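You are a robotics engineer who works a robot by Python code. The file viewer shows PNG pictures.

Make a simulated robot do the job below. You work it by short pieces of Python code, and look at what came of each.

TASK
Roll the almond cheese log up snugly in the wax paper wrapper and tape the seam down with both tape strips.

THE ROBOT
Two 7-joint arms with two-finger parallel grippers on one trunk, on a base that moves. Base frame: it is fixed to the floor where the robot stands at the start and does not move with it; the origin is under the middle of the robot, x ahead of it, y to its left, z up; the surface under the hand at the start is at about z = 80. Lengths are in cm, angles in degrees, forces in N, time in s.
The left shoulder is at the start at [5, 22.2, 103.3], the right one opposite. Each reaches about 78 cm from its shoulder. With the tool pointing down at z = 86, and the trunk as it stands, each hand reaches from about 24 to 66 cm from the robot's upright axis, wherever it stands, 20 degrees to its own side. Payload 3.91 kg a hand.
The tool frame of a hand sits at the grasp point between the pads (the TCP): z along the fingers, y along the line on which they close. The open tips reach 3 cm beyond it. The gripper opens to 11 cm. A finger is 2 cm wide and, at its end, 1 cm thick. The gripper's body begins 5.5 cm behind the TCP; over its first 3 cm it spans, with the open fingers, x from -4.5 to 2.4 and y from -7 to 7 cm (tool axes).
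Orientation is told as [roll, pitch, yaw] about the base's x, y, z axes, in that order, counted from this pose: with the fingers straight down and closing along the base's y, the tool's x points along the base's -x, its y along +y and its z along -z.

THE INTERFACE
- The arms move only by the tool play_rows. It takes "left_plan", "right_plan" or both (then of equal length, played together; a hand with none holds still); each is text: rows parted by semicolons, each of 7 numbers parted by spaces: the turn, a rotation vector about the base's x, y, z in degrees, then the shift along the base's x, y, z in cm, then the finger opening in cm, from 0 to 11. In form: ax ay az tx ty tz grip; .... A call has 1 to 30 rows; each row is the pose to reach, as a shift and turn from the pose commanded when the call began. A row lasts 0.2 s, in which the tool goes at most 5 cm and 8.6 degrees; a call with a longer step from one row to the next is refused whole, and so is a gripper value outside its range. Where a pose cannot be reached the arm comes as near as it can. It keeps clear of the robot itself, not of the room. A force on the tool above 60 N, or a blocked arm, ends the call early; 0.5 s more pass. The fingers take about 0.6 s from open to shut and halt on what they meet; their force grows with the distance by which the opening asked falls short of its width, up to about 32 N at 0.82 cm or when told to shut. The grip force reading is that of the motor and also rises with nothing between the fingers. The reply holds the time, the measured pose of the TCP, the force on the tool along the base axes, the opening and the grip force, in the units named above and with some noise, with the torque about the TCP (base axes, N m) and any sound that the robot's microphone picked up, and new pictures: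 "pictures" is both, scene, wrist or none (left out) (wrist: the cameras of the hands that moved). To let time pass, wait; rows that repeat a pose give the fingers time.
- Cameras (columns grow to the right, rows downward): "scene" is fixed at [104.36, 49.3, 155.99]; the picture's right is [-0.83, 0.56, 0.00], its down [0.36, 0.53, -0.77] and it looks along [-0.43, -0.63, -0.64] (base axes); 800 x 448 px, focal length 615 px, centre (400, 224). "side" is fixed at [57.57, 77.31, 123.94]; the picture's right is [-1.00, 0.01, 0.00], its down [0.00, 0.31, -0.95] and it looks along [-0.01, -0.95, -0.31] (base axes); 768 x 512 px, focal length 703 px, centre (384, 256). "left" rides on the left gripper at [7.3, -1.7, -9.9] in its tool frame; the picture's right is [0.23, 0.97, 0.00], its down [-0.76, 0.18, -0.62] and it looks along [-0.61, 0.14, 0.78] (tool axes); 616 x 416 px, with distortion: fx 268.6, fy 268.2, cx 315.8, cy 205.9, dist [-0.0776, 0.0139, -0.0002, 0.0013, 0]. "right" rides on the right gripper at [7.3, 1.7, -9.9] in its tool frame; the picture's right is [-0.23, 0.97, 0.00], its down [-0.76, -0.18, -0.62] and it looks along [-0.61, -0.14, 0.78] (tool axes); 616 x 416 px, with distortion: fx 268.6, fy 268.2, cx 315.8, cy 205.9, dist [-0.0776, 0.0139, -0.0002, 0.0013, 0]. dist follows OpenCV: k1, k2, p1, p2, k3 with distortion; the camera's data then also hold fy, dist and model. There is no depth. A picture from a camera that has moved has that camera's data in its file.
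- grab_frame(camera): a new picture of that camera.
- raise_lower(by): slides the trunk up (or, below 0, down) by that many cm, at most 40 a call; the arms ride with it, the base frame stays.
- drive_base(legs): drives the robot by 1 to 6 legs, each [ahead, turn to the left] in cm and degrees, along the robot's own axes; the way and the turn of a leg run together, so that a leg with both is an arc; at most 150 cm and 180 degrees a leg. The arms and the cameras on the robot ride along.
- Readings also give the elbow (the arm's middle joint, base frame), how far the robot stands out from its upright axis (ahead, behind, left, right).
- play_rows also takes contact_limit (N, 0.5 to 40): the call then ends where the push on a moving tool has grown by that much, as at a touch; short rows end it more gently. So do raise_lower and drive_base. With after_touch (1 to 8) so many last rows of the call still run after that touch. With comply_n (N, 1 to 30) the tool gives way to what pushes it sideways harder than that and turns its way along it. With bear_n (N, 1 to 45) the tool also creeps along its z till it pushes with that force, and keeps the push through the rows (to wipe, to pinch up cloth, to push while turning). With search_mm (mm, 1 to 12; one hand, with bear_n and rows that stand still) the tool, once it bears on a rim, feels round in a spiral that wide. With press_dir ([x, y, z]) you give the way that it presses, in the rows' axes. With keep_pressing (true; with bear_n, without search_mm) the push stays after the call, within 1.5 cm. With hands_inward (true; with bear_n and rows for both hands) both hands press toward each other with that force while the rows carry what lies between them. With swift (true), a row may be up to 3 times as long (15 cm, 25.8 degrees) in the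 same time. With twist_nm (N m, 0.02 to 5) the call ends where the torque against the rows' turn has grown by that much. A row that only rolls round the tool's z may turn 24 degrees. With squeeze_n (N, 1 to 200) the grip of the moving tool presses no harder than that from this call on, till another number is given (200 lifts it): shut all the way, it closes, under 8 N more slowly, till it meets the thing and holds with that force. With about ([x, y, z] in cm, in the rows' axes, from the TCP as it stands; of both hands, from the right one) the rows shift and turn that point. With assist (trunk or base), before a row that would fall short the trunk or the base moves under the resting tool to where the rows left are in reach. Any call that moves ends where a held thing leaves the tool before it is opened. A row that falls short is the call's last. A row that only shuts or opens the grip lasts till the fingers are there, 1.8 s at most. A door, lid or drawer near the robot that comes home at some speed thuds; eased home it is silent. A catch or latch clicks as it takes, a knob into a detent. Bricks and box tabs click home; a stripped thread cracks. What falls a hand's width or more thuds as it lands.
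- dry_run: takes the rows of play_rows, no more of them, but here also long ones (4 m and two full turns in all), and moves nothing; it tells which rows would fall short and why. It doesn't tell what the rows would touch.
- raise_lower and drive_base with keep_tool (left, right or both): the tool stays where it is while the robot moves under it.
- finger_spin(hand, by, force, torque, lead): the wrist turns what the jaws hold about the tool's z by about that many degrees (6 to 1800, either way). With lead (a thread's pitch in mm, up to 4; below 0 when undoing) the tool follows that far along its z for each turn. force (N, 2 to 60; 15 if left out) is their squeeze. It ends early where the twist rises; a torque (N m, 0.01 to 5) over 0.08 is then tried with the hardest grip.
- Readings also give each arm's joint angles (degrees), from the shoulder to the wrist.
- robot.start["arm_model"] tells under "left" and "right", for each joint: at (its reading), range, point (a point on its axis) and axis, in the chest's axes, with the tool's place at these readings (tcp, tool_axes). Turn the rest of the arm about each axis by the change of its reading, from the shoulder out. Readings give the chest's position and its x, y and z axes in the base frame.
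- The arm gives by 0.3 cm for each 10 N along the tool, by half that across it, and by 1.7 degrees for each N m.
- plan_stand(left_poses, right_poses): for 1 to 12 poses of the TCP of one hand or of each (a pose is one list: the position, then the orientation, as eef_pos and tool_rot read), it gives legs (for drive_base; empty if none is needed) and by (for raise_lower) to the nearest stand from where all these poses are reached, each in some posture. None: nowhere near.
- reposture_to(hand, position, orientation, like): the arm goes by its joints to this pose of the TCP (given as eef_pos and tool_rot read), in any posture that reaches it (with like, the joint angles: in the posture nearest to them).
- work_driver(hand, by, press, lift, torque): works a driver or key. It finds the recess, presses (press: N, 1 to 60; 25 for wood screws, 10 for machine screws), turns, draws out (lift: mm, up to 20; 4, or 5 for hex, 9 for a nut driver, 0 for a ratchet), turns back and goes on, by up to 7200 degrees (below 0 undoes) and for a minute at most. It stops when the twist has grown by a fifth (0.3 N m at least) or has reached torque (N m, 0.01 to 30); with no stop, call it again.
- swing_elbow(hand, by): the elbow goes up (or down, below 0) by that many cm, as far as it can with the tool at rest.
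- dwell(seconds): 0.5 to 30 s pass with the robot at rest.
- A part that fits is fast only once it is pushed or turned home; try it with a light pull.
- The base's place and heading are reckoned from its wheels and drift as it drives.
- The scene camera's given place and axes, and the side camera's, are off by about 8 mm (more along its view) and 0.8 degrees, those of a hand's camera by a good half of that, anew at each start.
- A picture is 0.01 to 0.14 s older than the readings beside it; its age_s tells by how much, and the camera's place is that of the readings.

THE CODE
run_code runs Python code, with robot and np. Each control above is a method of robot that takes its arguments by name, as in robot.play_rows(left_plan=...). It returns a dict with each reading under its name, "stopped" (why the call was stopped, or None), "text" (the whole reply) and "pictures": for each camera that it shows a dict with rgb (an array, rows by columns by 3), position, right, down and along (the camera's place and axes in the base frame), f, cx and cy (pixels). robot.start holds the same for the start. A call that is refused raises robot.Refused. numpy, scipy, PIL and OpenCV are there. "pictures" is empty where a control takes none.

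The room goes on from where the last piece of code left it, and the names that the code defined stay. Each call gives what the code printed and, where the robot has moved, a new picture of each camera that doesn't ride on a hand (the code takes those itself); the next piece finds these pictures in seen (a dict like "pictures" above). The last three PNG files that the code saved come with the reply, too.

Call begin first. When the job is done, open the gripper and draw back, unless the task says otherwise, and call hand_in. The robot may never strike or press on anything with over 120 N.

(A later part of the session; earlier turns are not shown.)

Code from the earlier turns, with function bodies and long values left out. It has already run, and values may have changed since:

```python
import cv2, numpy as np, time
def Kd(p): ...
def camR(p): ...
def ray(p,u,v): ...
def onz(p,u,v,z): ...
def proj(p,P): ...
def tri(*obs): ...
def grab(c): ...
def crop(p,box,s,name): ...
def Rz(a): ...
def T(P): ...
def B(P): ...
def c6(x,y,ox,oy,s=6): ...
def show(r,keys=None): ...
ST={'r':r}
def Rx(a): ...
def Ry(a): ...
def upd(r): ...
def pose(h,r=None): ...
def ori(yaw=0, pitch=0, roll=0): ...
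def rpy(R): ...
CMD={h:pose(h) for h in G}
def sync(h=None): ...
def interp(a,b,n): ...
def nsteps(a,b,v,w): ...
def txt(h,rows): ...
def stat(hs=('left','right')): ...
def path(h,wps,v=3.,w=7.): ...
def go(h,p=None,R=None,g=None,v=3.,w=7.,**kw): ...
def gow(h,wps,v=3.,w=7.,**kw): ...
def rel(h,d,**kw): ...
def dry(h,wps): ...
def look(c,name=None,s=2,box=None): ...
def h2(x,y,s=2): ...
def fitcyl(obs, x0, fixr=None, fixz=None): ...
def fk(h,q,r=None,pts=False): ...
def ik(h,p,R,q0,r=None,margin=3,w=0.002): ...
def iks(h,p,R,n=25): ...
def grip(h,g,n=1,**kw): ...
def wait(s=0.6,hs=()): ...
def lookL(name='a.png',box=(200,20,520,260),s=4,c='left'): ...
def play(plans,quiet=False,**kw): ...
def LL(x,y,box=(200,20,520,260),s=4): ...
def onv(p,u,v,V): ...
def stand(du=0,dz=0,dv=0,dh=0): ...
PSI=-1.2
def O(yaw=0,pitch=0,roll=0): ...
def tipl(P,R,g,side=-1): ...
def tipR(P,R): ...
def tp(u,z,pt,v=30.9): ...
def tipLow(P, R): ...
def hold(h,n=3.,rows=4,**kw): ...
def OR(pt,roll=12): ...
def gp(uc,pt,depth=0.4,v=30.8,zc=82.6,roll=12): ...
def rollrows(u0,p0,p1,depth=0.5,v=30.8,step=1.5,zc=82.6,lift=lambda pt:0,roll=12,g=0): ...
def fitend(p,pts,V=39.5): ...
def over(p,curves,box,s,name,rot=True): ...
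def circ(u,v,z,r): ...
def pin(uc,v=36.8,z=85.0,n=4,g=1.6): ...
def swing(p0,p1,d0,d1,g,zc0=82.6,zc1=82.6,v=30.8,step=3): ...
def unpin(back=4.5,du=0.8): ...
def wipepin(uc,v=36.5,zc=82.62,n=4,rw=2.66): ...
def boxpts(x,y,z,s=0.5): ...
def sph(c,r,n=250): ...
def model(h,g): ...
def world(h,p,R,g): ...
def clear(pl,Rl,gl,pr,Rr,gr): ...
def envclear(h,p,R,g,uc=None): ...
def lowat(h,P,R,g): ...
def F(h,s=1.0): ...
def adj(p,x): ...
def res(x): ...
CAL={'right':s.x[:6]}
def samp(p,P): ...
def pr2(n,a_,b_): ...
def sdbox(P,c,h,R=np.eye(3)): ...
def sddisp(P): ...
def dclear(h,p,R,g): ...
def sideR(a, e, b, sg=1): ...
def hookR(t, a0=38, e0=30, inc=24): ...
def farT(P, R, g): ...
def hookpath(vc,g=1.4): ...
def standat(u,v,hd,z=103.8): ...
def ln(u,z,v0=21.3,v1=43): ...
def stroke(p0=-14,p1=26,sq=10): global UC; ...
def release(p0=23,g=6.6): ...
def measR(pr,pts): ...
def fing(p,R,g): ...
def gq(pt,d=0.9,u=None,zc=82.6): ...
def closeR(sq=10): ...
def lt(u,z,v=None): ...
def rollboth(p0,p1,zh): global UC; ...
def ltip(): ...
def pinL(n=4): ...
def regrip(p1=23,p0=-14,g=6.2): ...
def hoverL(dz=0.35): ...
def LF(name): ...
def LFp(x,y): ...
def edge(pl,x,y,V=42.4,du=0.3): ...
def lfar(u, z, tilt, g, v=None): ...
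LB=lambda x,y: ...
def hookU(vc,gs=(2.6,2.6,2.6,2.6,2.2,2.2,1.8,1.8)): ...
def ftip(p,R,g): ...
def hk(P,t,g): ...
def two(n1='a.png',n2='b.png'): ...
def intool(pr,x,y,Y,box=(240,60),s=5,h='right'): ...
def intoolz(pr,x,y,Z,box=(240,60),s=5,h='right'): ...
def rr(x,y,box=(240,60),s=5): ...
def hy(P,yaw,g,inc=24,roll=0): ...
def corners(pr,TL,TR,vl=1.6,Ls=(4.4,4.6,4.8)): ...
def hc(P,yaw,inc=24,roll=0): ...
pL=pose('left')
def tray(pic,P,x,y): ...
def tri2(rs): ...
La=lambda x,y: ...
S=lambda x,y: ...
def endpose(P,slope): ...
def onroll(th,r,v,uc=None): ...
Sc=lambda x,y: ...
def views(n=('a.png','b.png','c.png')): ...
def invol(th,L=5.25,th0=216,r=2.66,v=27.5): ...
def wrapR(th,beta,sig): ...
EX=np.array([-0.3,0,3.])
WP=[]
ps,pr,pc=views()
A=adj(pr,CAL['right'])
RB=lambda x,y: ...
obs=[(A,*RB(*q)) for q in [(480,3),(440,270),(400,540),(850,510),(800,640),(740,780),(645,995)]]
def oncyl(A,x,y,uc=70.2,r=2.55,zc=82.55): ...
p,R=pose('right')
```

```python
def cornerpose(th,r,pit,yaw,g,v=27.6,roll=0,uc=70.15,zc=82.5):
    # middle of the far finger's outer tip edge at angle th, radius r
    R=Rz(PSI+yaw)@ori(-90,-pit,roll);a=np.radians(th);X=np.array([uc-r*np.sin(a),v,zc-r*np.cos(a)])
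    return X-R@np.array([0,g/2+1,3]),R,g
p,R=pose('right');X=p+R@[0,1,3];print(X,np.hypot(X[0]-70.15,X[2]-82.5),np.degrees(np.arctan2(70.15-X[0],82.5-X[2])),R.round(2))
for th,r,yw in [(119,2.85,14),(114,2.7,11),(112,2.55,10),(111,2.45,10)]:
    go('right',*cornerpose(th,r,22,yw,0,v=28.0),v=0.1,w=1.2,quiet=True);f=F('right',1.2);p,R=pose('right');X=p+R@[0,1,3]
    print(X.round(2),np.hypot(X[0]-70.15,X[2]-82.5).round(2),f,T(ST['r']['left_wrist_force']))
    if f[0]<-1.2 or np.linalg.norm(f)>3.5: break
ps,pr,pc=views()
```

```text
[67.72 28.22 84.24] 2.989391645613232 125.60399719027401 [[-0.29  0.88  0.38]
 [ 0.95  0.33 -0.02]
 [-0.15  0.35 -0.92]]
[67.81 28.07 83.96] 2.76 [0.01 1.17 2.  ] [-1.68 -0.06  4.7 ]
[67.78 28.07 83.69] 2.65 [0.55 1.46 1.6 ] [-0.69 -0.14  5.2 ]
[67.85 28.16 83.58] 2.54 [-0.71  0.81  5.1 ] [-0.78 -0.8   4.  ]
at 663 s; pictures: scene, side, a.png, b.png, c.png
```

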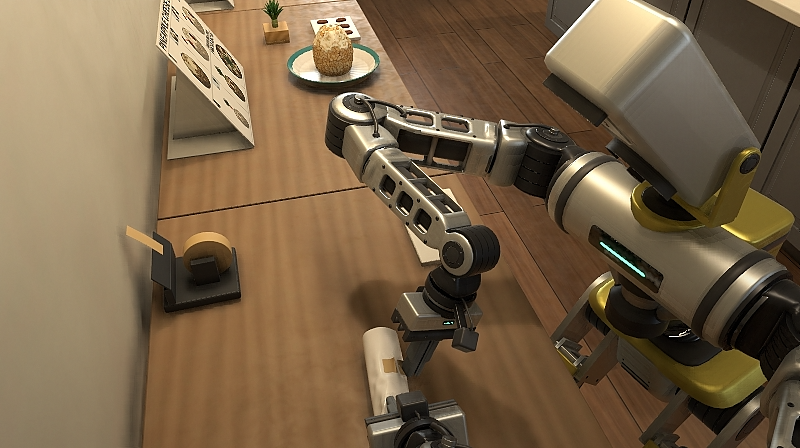

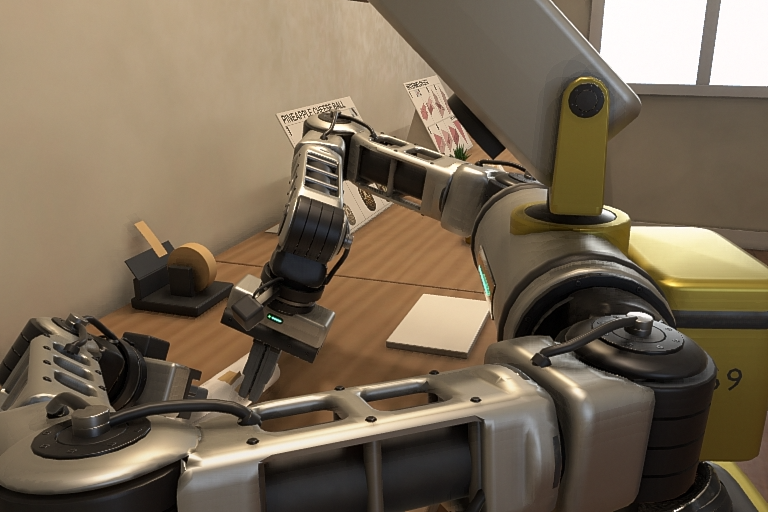

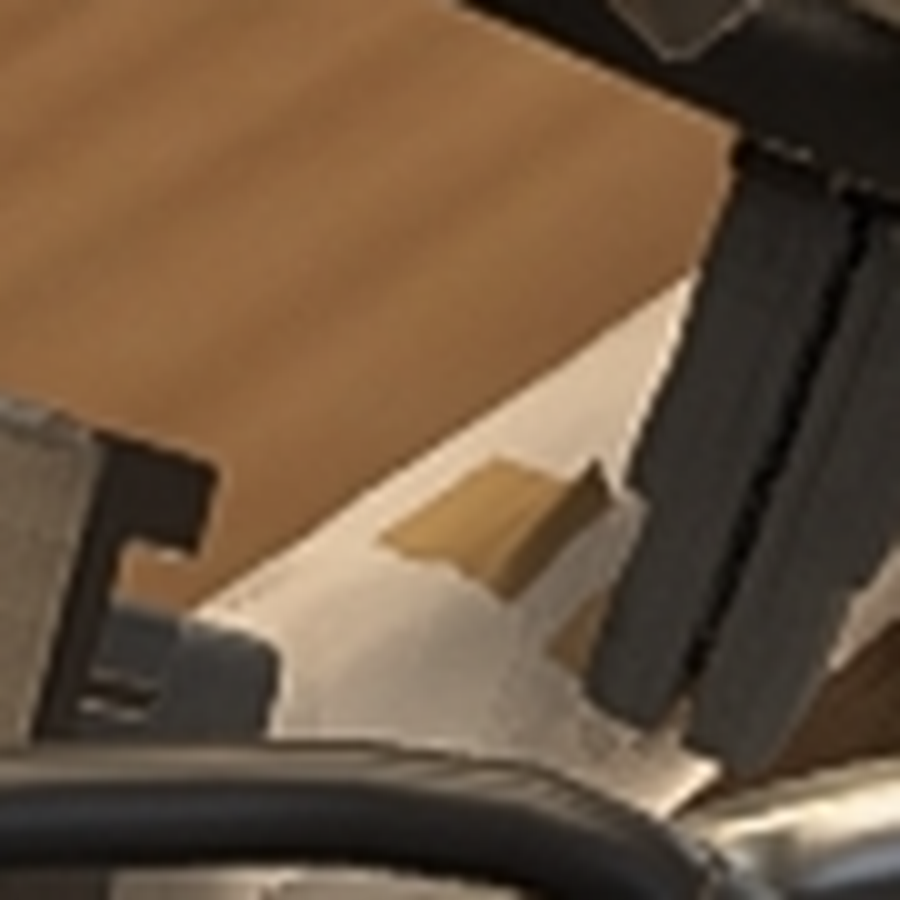

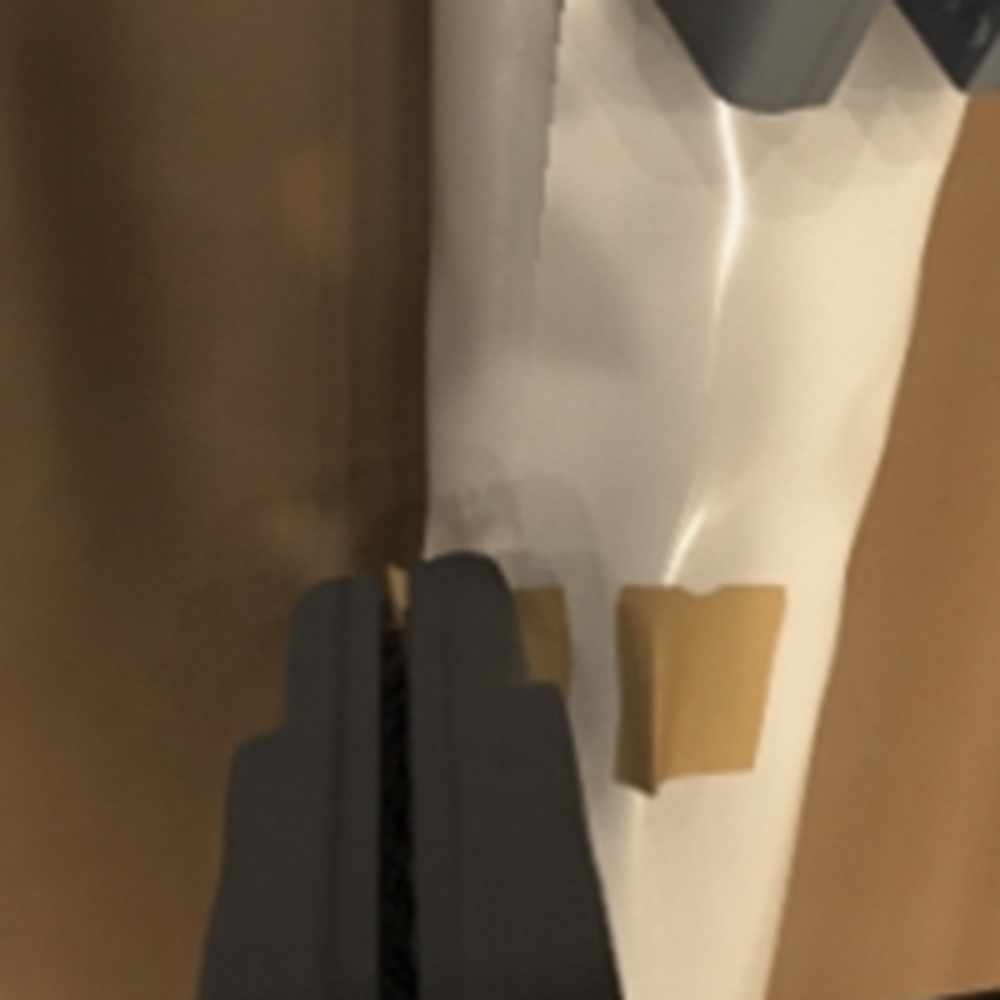

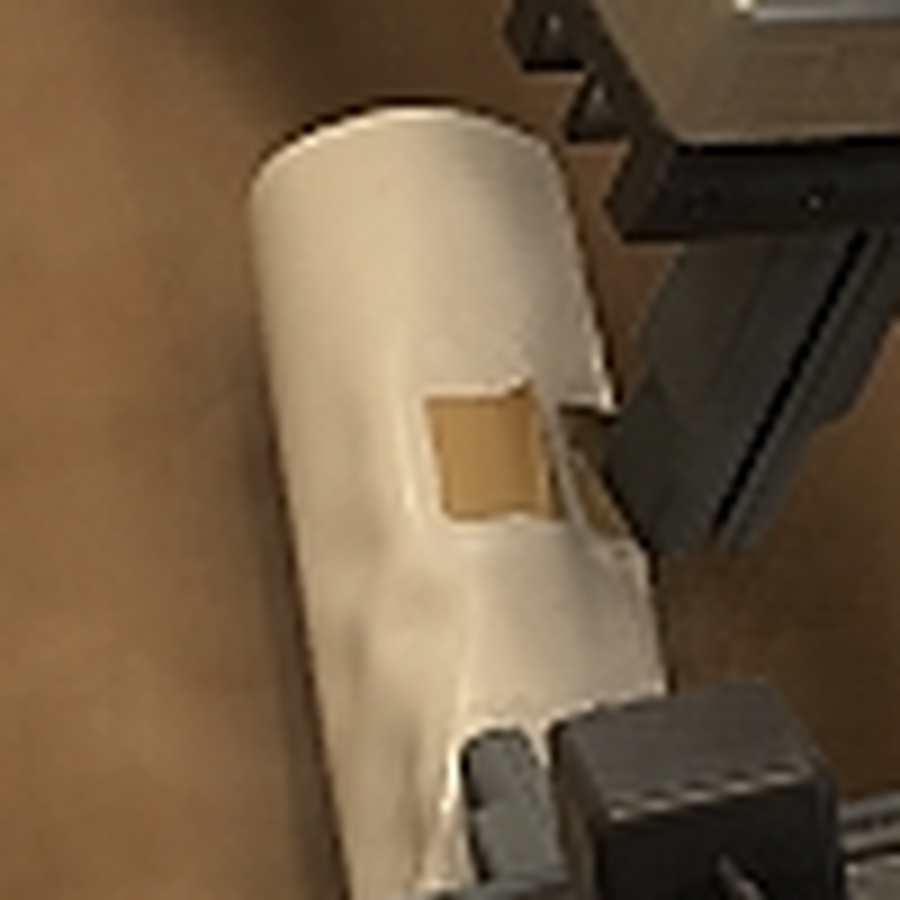

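```python
g=0.6
W=cornerpose(111,2.40,22,10,g,v=28.0)
play({'right':[W]*3});print(F('right',0.8))
for th,yw in [(102,7),(92,4)]:
    go('right',*cornerpose(th,2.42,22,yw,g,v=27.9),v=0.1,w=1.2,quiet=True);f=F('right',0.8);p,R=pose('right');X=p+R@[0,1+g/2,3]
    print(X.round(2),np.hypot(X[0]-70.15,X[2]-82.5).round(2),f,T(ST['r']['left_wrist_force']))
    if np.linalg.norm(f)>5: break
ps,pr,pc=views()
```

```text
right p [65.83 27.66 85.55] z [ 0.37  0.06 -0.93] y [0.92 0.14 0.38] F [ 0.51 -0.25 -0.6 ] gap 0.53 gf 0.2 err [ 0.22  0.02 -0.1 ] q [ 104   38 -101  135 -105   87   16]
[-0.33 -0.86  0.7 ]
[67.84 28.   83.08] 2.38 [ 1.14 -0.24  3.5 ] [-1.73 -0.5   5.  ]
[67.88 28.06 82.65] 2.27 [0.28 0.1  0.3 ] [ 0.89 -0.43  4.5 ]
at 669 s; pictures: scene, side, a.png, b.png, c.png
```

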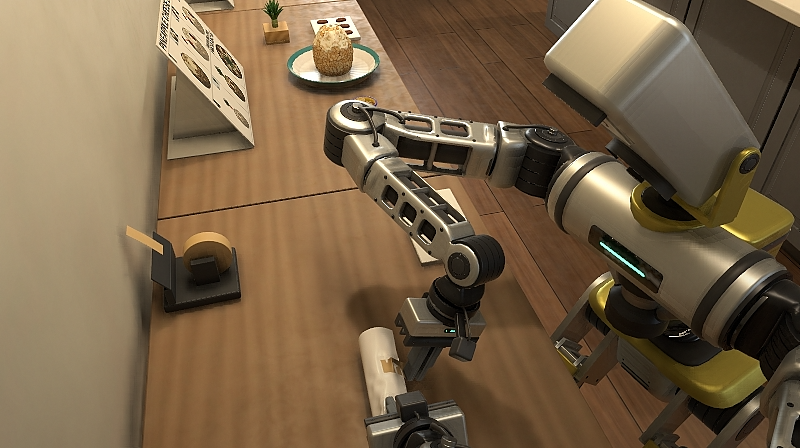

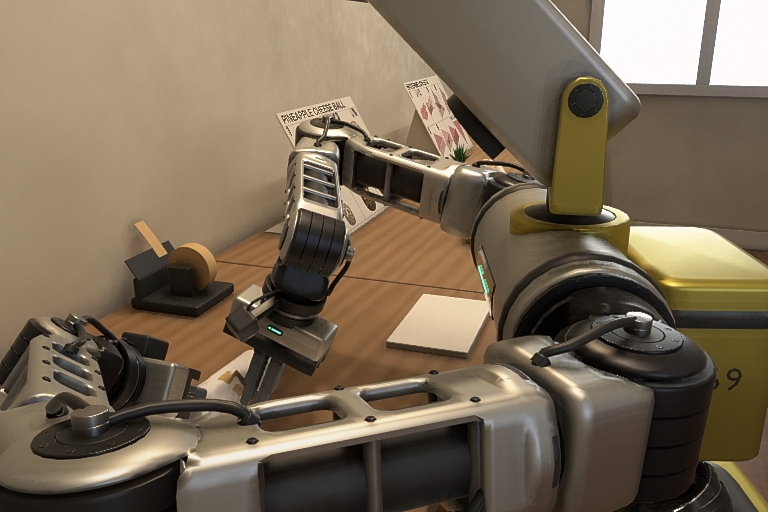

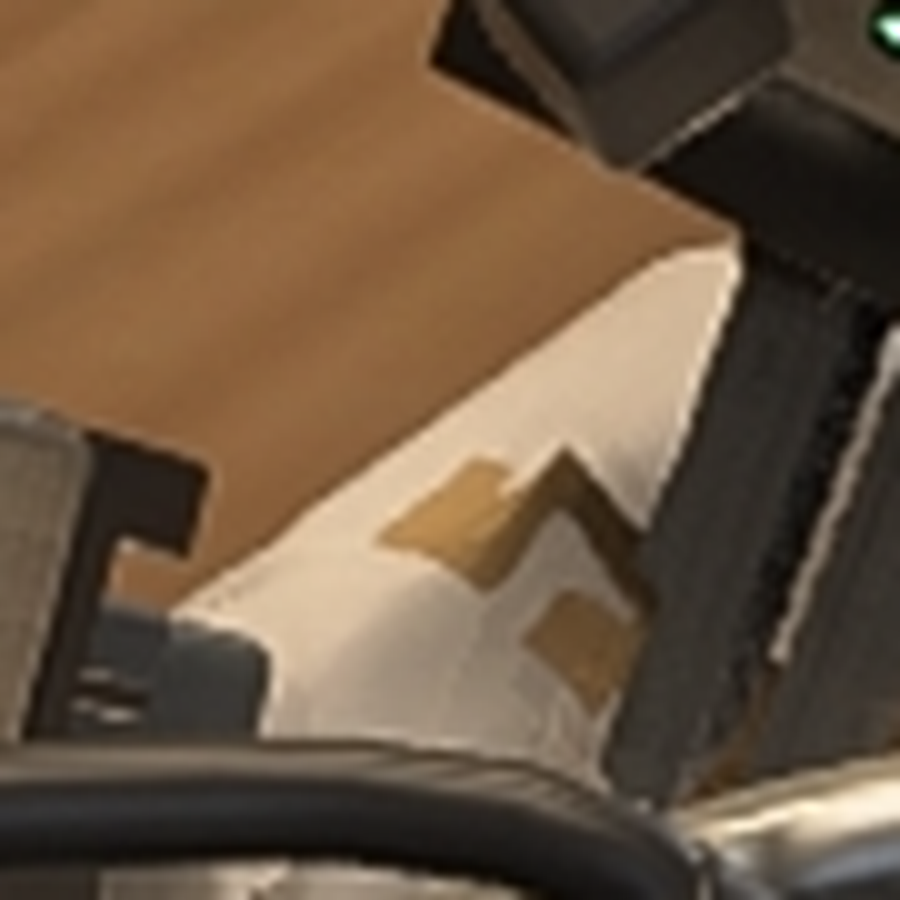

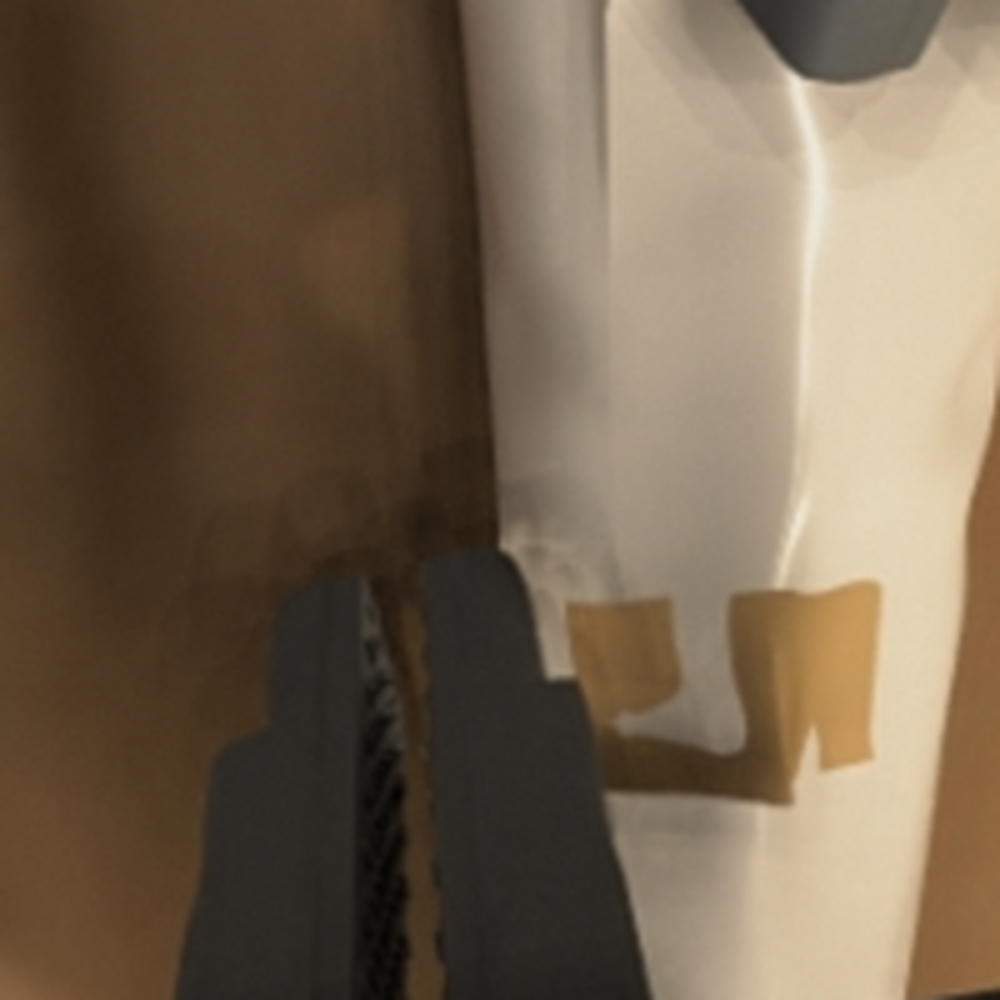

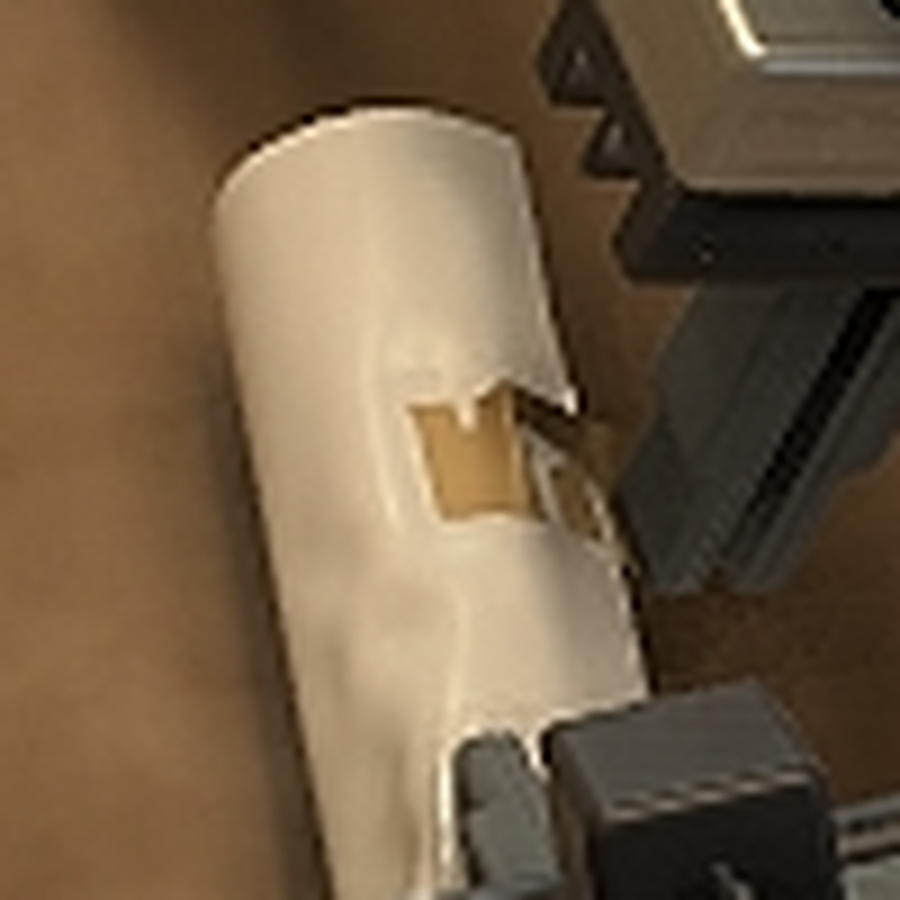

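```python
A=adj(pr,CAL['right'])
obs=[(A,*RB(*q)) for q in [(462,3),(482,270),(498,545),(968,510),(945,700),(908,995)]]
x,res=fitcyl(obs,[70.3,0.02,82.6,2.6,27.5],fixz=82.55);print(x,res)
for nm,q in [('tape end L',(878,582)),('tape end R',(873,758)),('tape L',(567,602)),('seam',(622,590)),('seam',(608,300)),('seam',(607,40))]: print(nm,oncyl(A,*RB(*q),uc=x[0]))
```

```text
[70.23  0.06 82.6   2.55] [-0.03 -0.02  0.05 -0.03 -0.01  0.05]
tape end L (array([70.29, 28.46, 85.1 ]), 181)
tape end R (array([70.32, 26.35, 85.1 ]), 182)
tape L (array([67.8 , 28.4 , 83.34]), 108)
seam (array([68.11, 28.69, 83.97]), 124)
seam (array([68.18, 31.54, 84.07]), 127)
seam (array([68.29, 33.57, 84.21]), 131)
at 669 s; pictures: none, as the robot has not moved
```

```python
for th,r,yw in [(84,2.35,1),(76,2.36,-1),(70,2.38,-2)]:
    W=cornerpose(th,r,20,yw,g,v=27.7,uc=70.25,zc=82.55)
    go('right',*W,v=0.1,w=1.2,quiet=True);f=F('right',0.8);p,R=pose('right');X=p+R@[0,1+g/2,3]
    print(X.round(2),f,T(ST['r']['left_wrist_force']),envclear('right',p,R,g)['Ftab'])
    if np.linalg.norm(f)>5: break
look('right','b.png',5,(240,40,440,240))
ps=grab('side');crop(ps,(180,325,270,415),10,'a.png')
pl=LF('c.png')
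```

```text
[67.93 27.72 82.41] [-0.01  0.63  1.6 ] [ 0.22 -0.03  4.3 ] 1.51
[68.07 27.79 82.12] [-0.9   0.75  1.4 ] [ 1.35 -1.12  4.2 ] 1.21
[68.09 27.88 81.82] [-0.86  0.65  0.6 ] [ 0.17 -0.79  3.9 ] 0.92
at 674 s; pictures: scene, side, b.png, a.png, c.png
```

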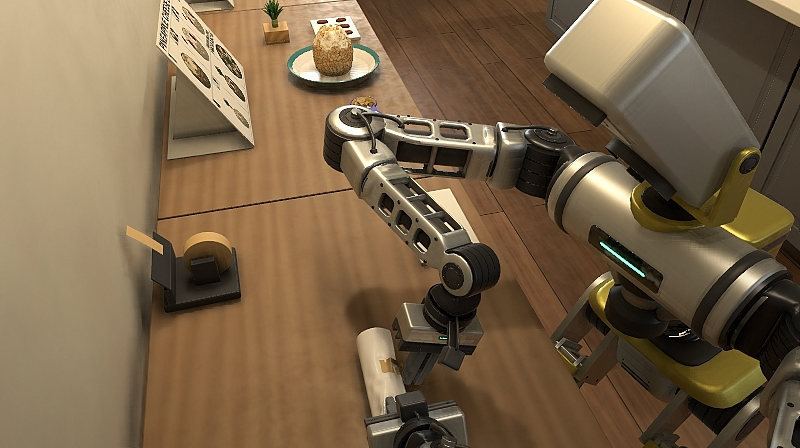

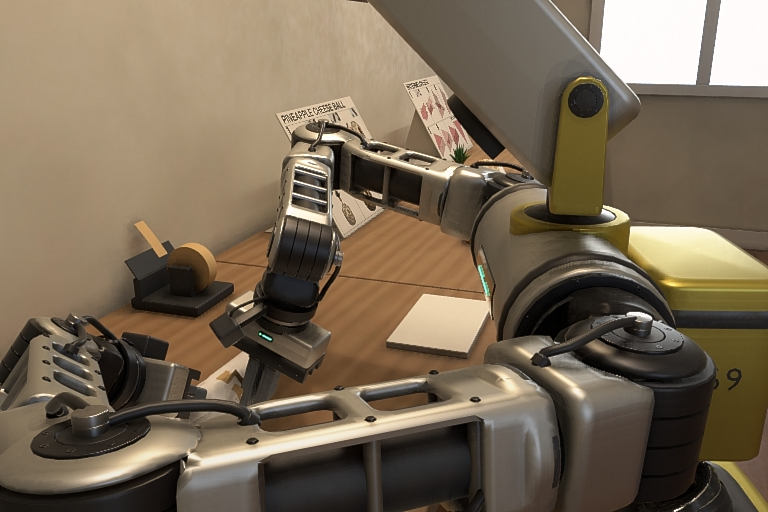

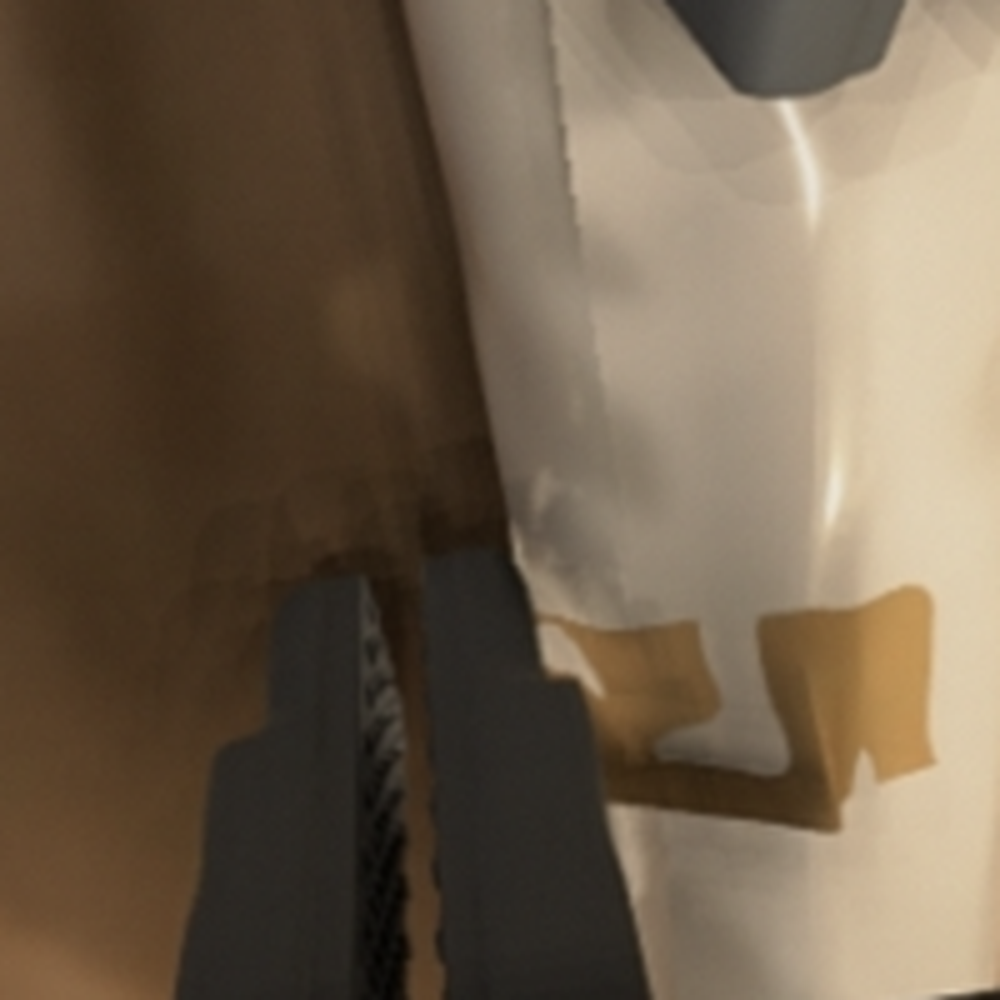

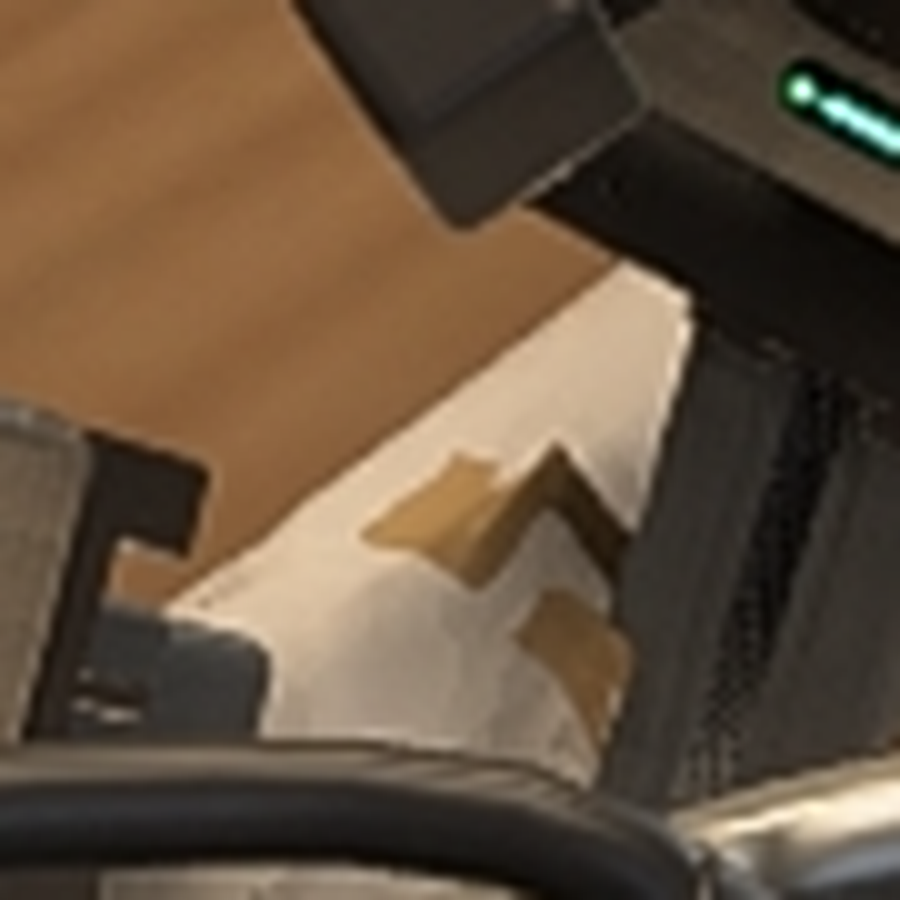

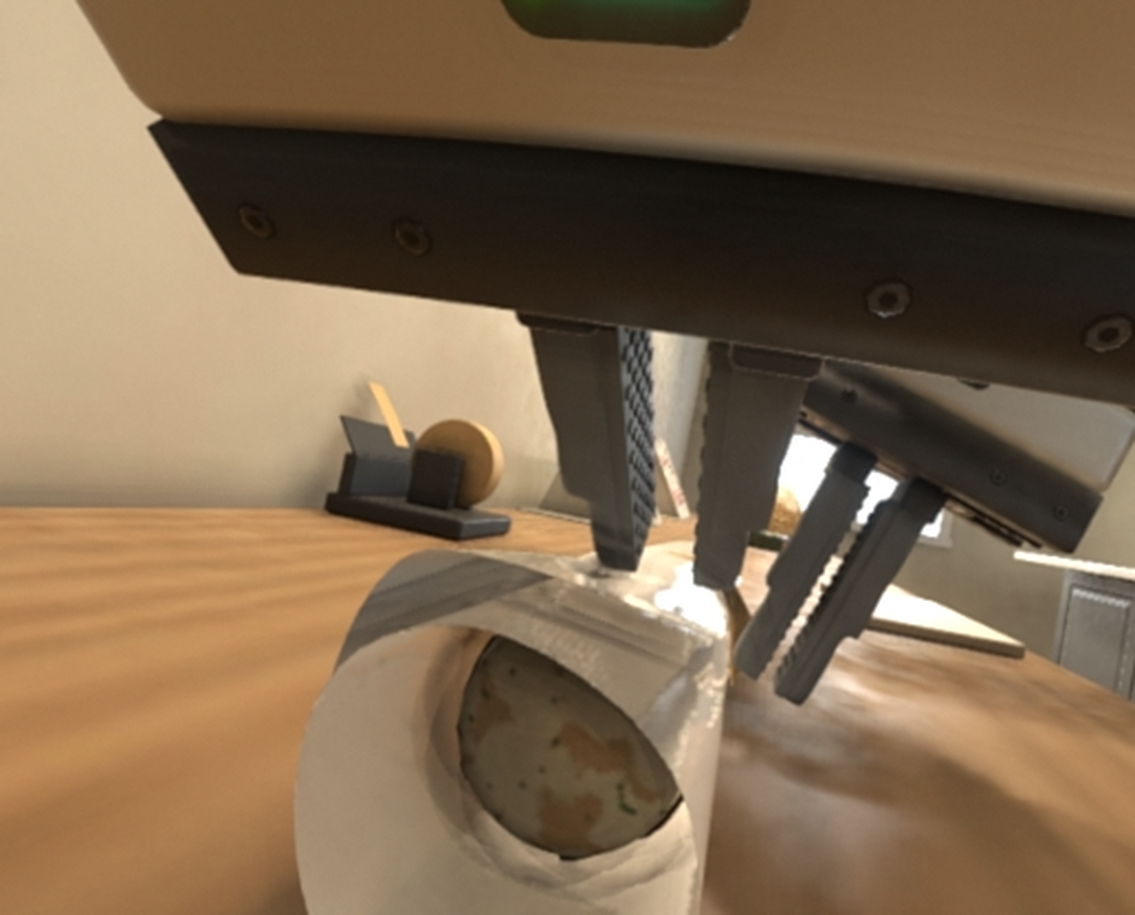

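```python
p,R=CMD['right']
gow('right',[(p+[-1.0,0,0.3],R),(p+[-1.2,-0.5,5],R)],v=0.3,quiet=True)
Rv2=ori(-90,-15,10)
go('right',[65.5,24.5,91],Rv2,6.0,v=0.8,w=3);wait(0.5,['left'])
pr=look('right','a.png',4,(220,0,470,250))
ps=grab('side');crop(ps,(180,325,290,415),9,'b.png')
pc=grab('scene');crop(pc,(335,315,435,415),9,'c.png')
```

```text
right p [65.51 24.68 91.22] z [ 0.26  0.17 -0.95] y [0.97 0.   0.26] F [-0.89  0.11  0.1 ] gap 6.01 gf 0.1 err [0.01 0.18 0.22] q [106  52 -90 137 -91  85  11]
left p [70.44 36.6  87.47] z [-0.02 -0.82 -0.57] y [ 1.   -0.02 -0.  ] F [ 0.46 -1.01  4.3 ] gap 1.22 gf 0.2 err [ 0.   -0.03 -0.01] q [  92   29 -101   91  -37   49  110]
at 681 s; pictures: scene, side, a.png, b.png, c.png
```

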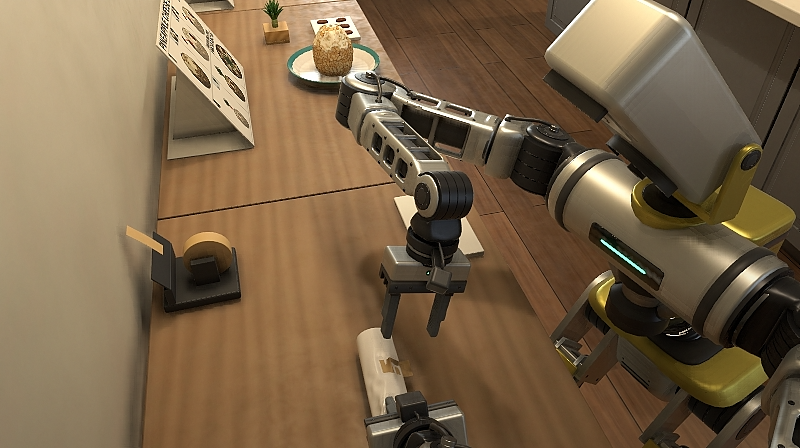

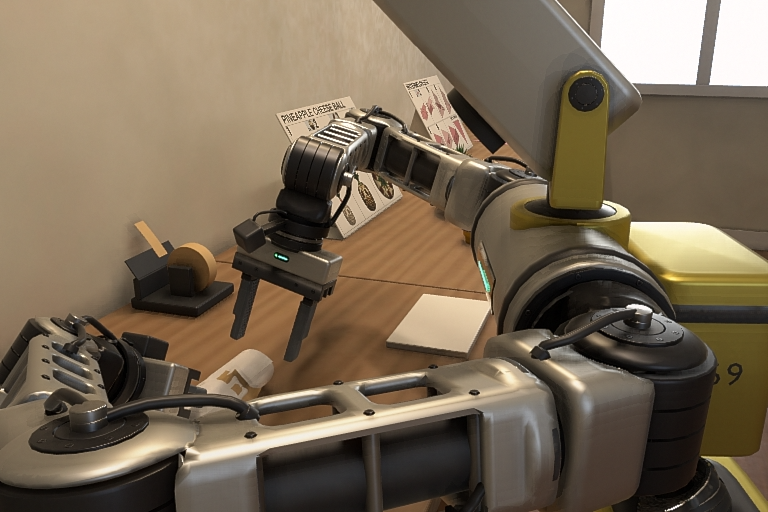

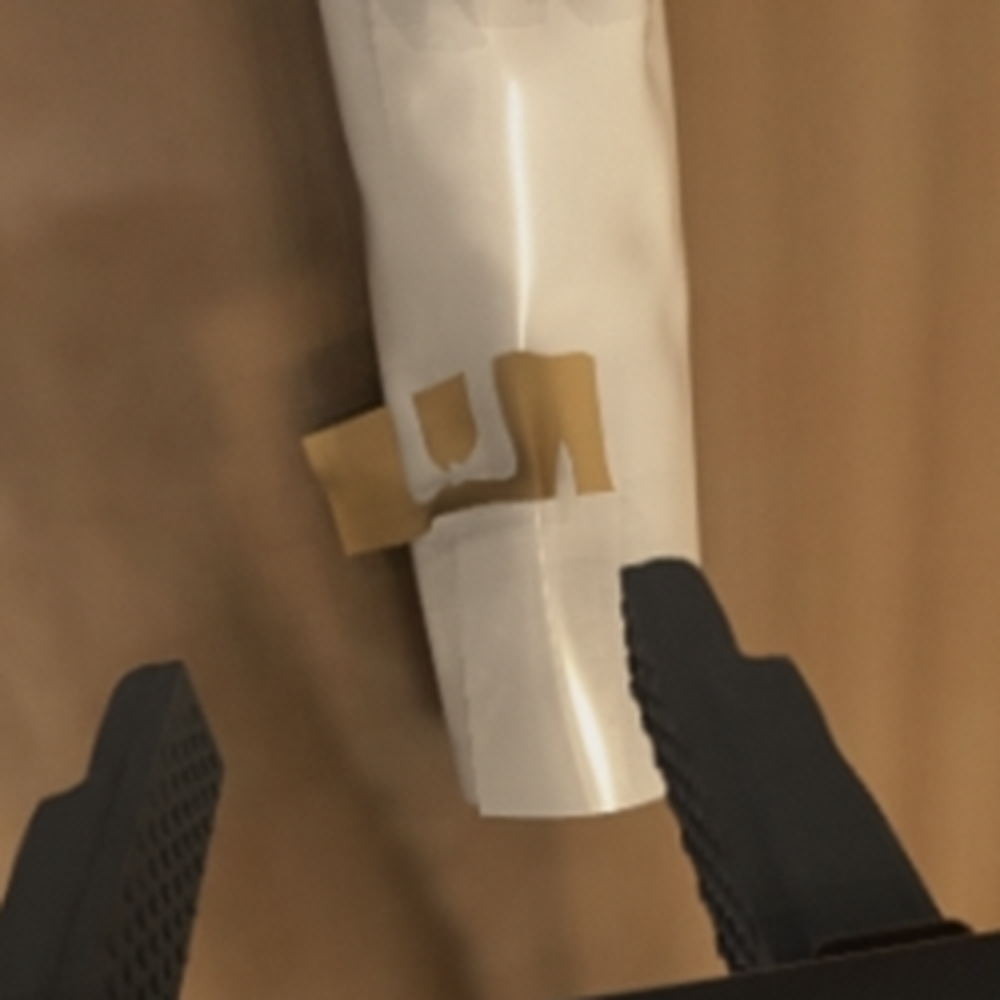

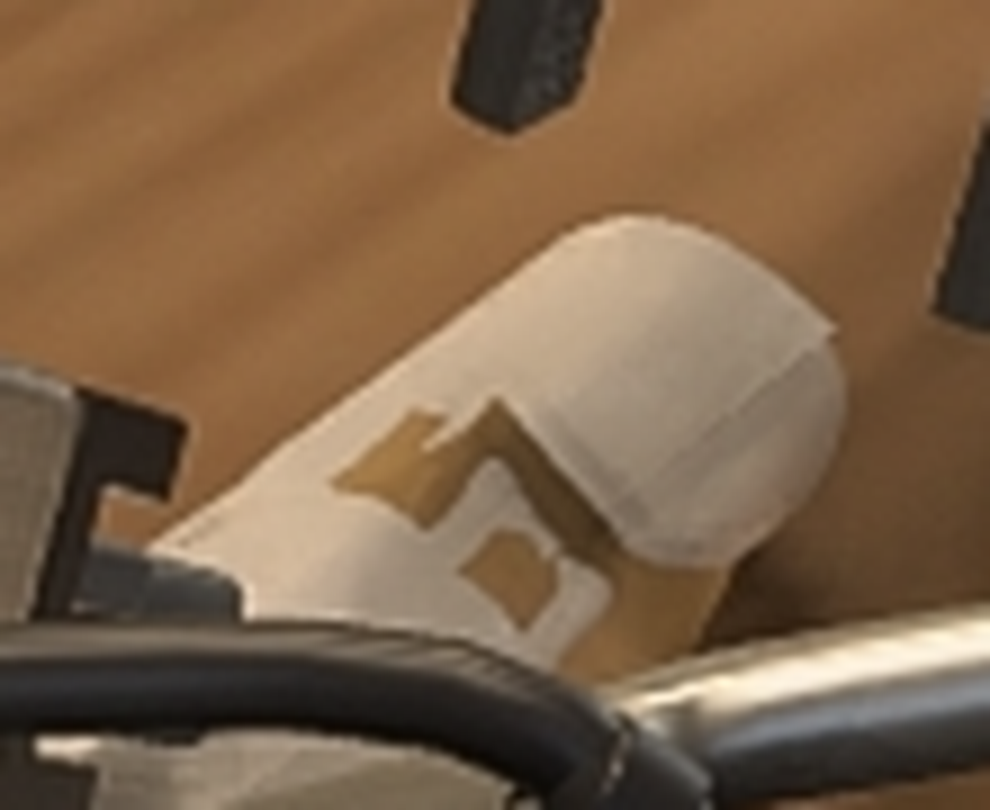

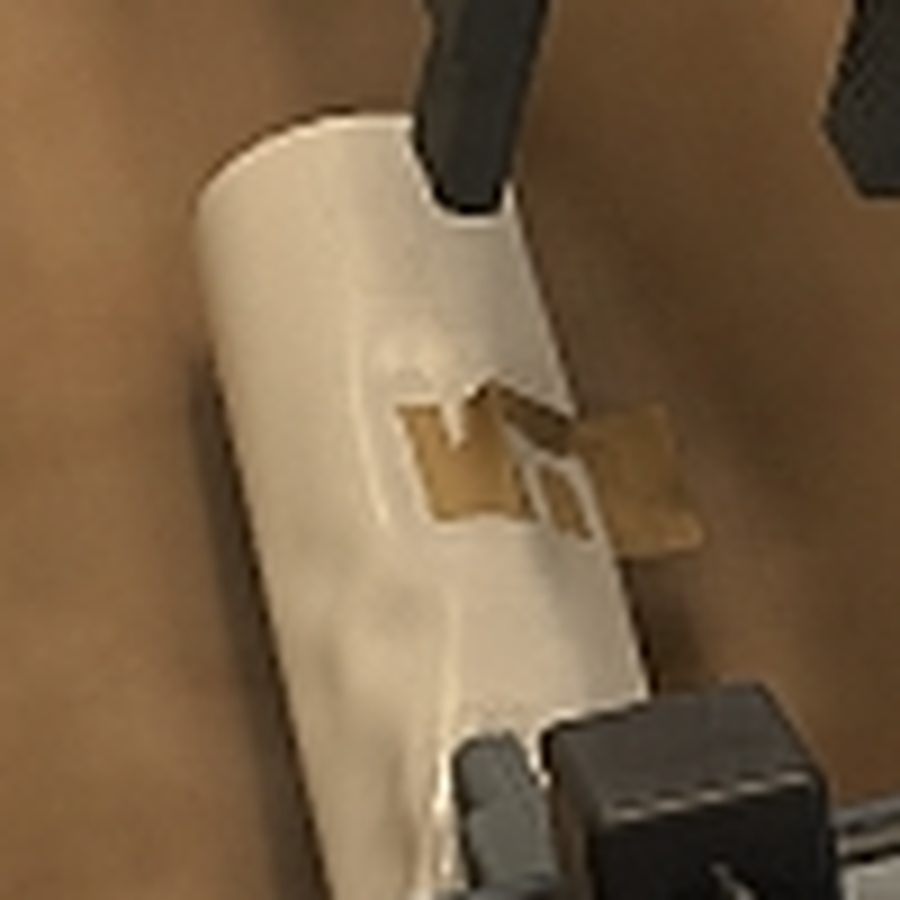

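```python
A=adj(pr,CAL['right']);RC=lambda x,y:(220+(x+.5)/4-.5,(y+.5)/4-.5)
obs=[(A,*RC(*q)) for q in [(322,5),(365,200),(420,600),(470,800),(690,300),(697,540),(680,180)]]
x,res=fitcyl(obs,[70.3,0.02,82.6,2.6,27.5],fixz=82.55);print(x,res)
for nm,q in [('tape end L',(594,355)),('tape end R',(612,490)),('L',(415,395)),('R',(432,518)),('seam',(465,660)),('seam',(385,100))]: print(nm,oncyl(A,*RC(*q),uc=x[0]))
Sc=lambda x,y:np.array([335+(x+.5)/9-.5,315+(y+.5)/9-.5])
co=np.array([4.3,8.8])
for a,b in [((303,438),(703,547)),((348,555),(665,403))]:
    X,e=tri((A,*RC(*a)),(pc,*(Sc(*b)-co)));print(T(X),e)
X,e=tri((A,*RC(594,355)),(pc,*(Sc(438,520)-co)));print(T(X),e)
```

```text
[ 70.54   0.04 191.1    2.62] [ 0.05 -0.09  0.18 -0.13  0.06 -0.09  0.03]
tape end L (array([70.6 , 28.21, 85.1 ]), 181)
tape end R (array([70.59, 26.08, 85.1 ]), 181)
L (array([68.1 , 28.11, 83.27]), 106)
R (array([68.02, 25.95, 82.93]), 99)
seam (array([68.05, 23.23, 83.08]), 102)
seam (array([68.42, 32.39, 83.95]), 123)
[66.42 27.64 81.88] [0.2, 0.2]
[66.52 25.66 83.16] [0.2, 0.2]
[70.95 28.04 84.59] [0.16, 0.16]
at 681 s; pictures: none, as the robot has not moved
```

```python
def gt(pt,d,v,uc,zc=82.55,roll=0,yaw=-2):
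    R=Rz(yaw)@ori(-90,pt,roll);return np.array([uc,v,zc])+(d-3)*R[:,2],R
UT=70.53;V1=26.9
print([clear(*pL,1.2,*gt(pt,0.9,V1,UT),6.2) for pt in (-18,0,22)],envclear('right',*gt(-18,1.1,V1,UT),6.0))
gow('right',[(*gt(-5,-4.0,V1,UT),6.2)],v=0.8,w=3,quiet=True)
gow('right',[(*gt(-5,0,V1,UT),6.2),(*gt(-12,1.1,V1,UT),6.2)],v=0.2,w=2)
look('right','a.png',4,(220,0,470,250))
def squeeze(sq=12,t=1.2):
    grip('right',5.7,1,squeeze_n=sq,quiet=True);grip('right',0,3,squeeze_n=sq,quiet=True);r=wait(t)
    print('gap',r['right_finger_gap'],'gf',r['right_grip_force'],T(r['right_wrist_force']),T(r['left_wrist_force']))
squeeze()
look('right','b.png',4,(220,0,470,250));LF('c.png')
```

```text
[np.float64(1.92), np.float64(2.03), np.float64(2.76)] {'Ftab': np.float64(0.27), 'Btab': np.float64(7.86), 'Froll': np.float64(-0.0), 'Broll': np.float64(4.29)}
right p [70.2  27.01 84.35] z [ 0.2  -0.01 -0.98] y [ 0.98 -0.03  0.2 ] F [ 0.09  0.03 -0.6 ] gap 6.12 gf 0.0 err [ 0.06  0.1  -0.06] q [100  40 -99 121 -96  86  10]
gap 5.1 gf 9.6 [1.09 0.81 1.2 ] [-0.47 -0.17  5.6 ]
at 691 s; pictures: scene, side, a.png, b.png, c.png
```

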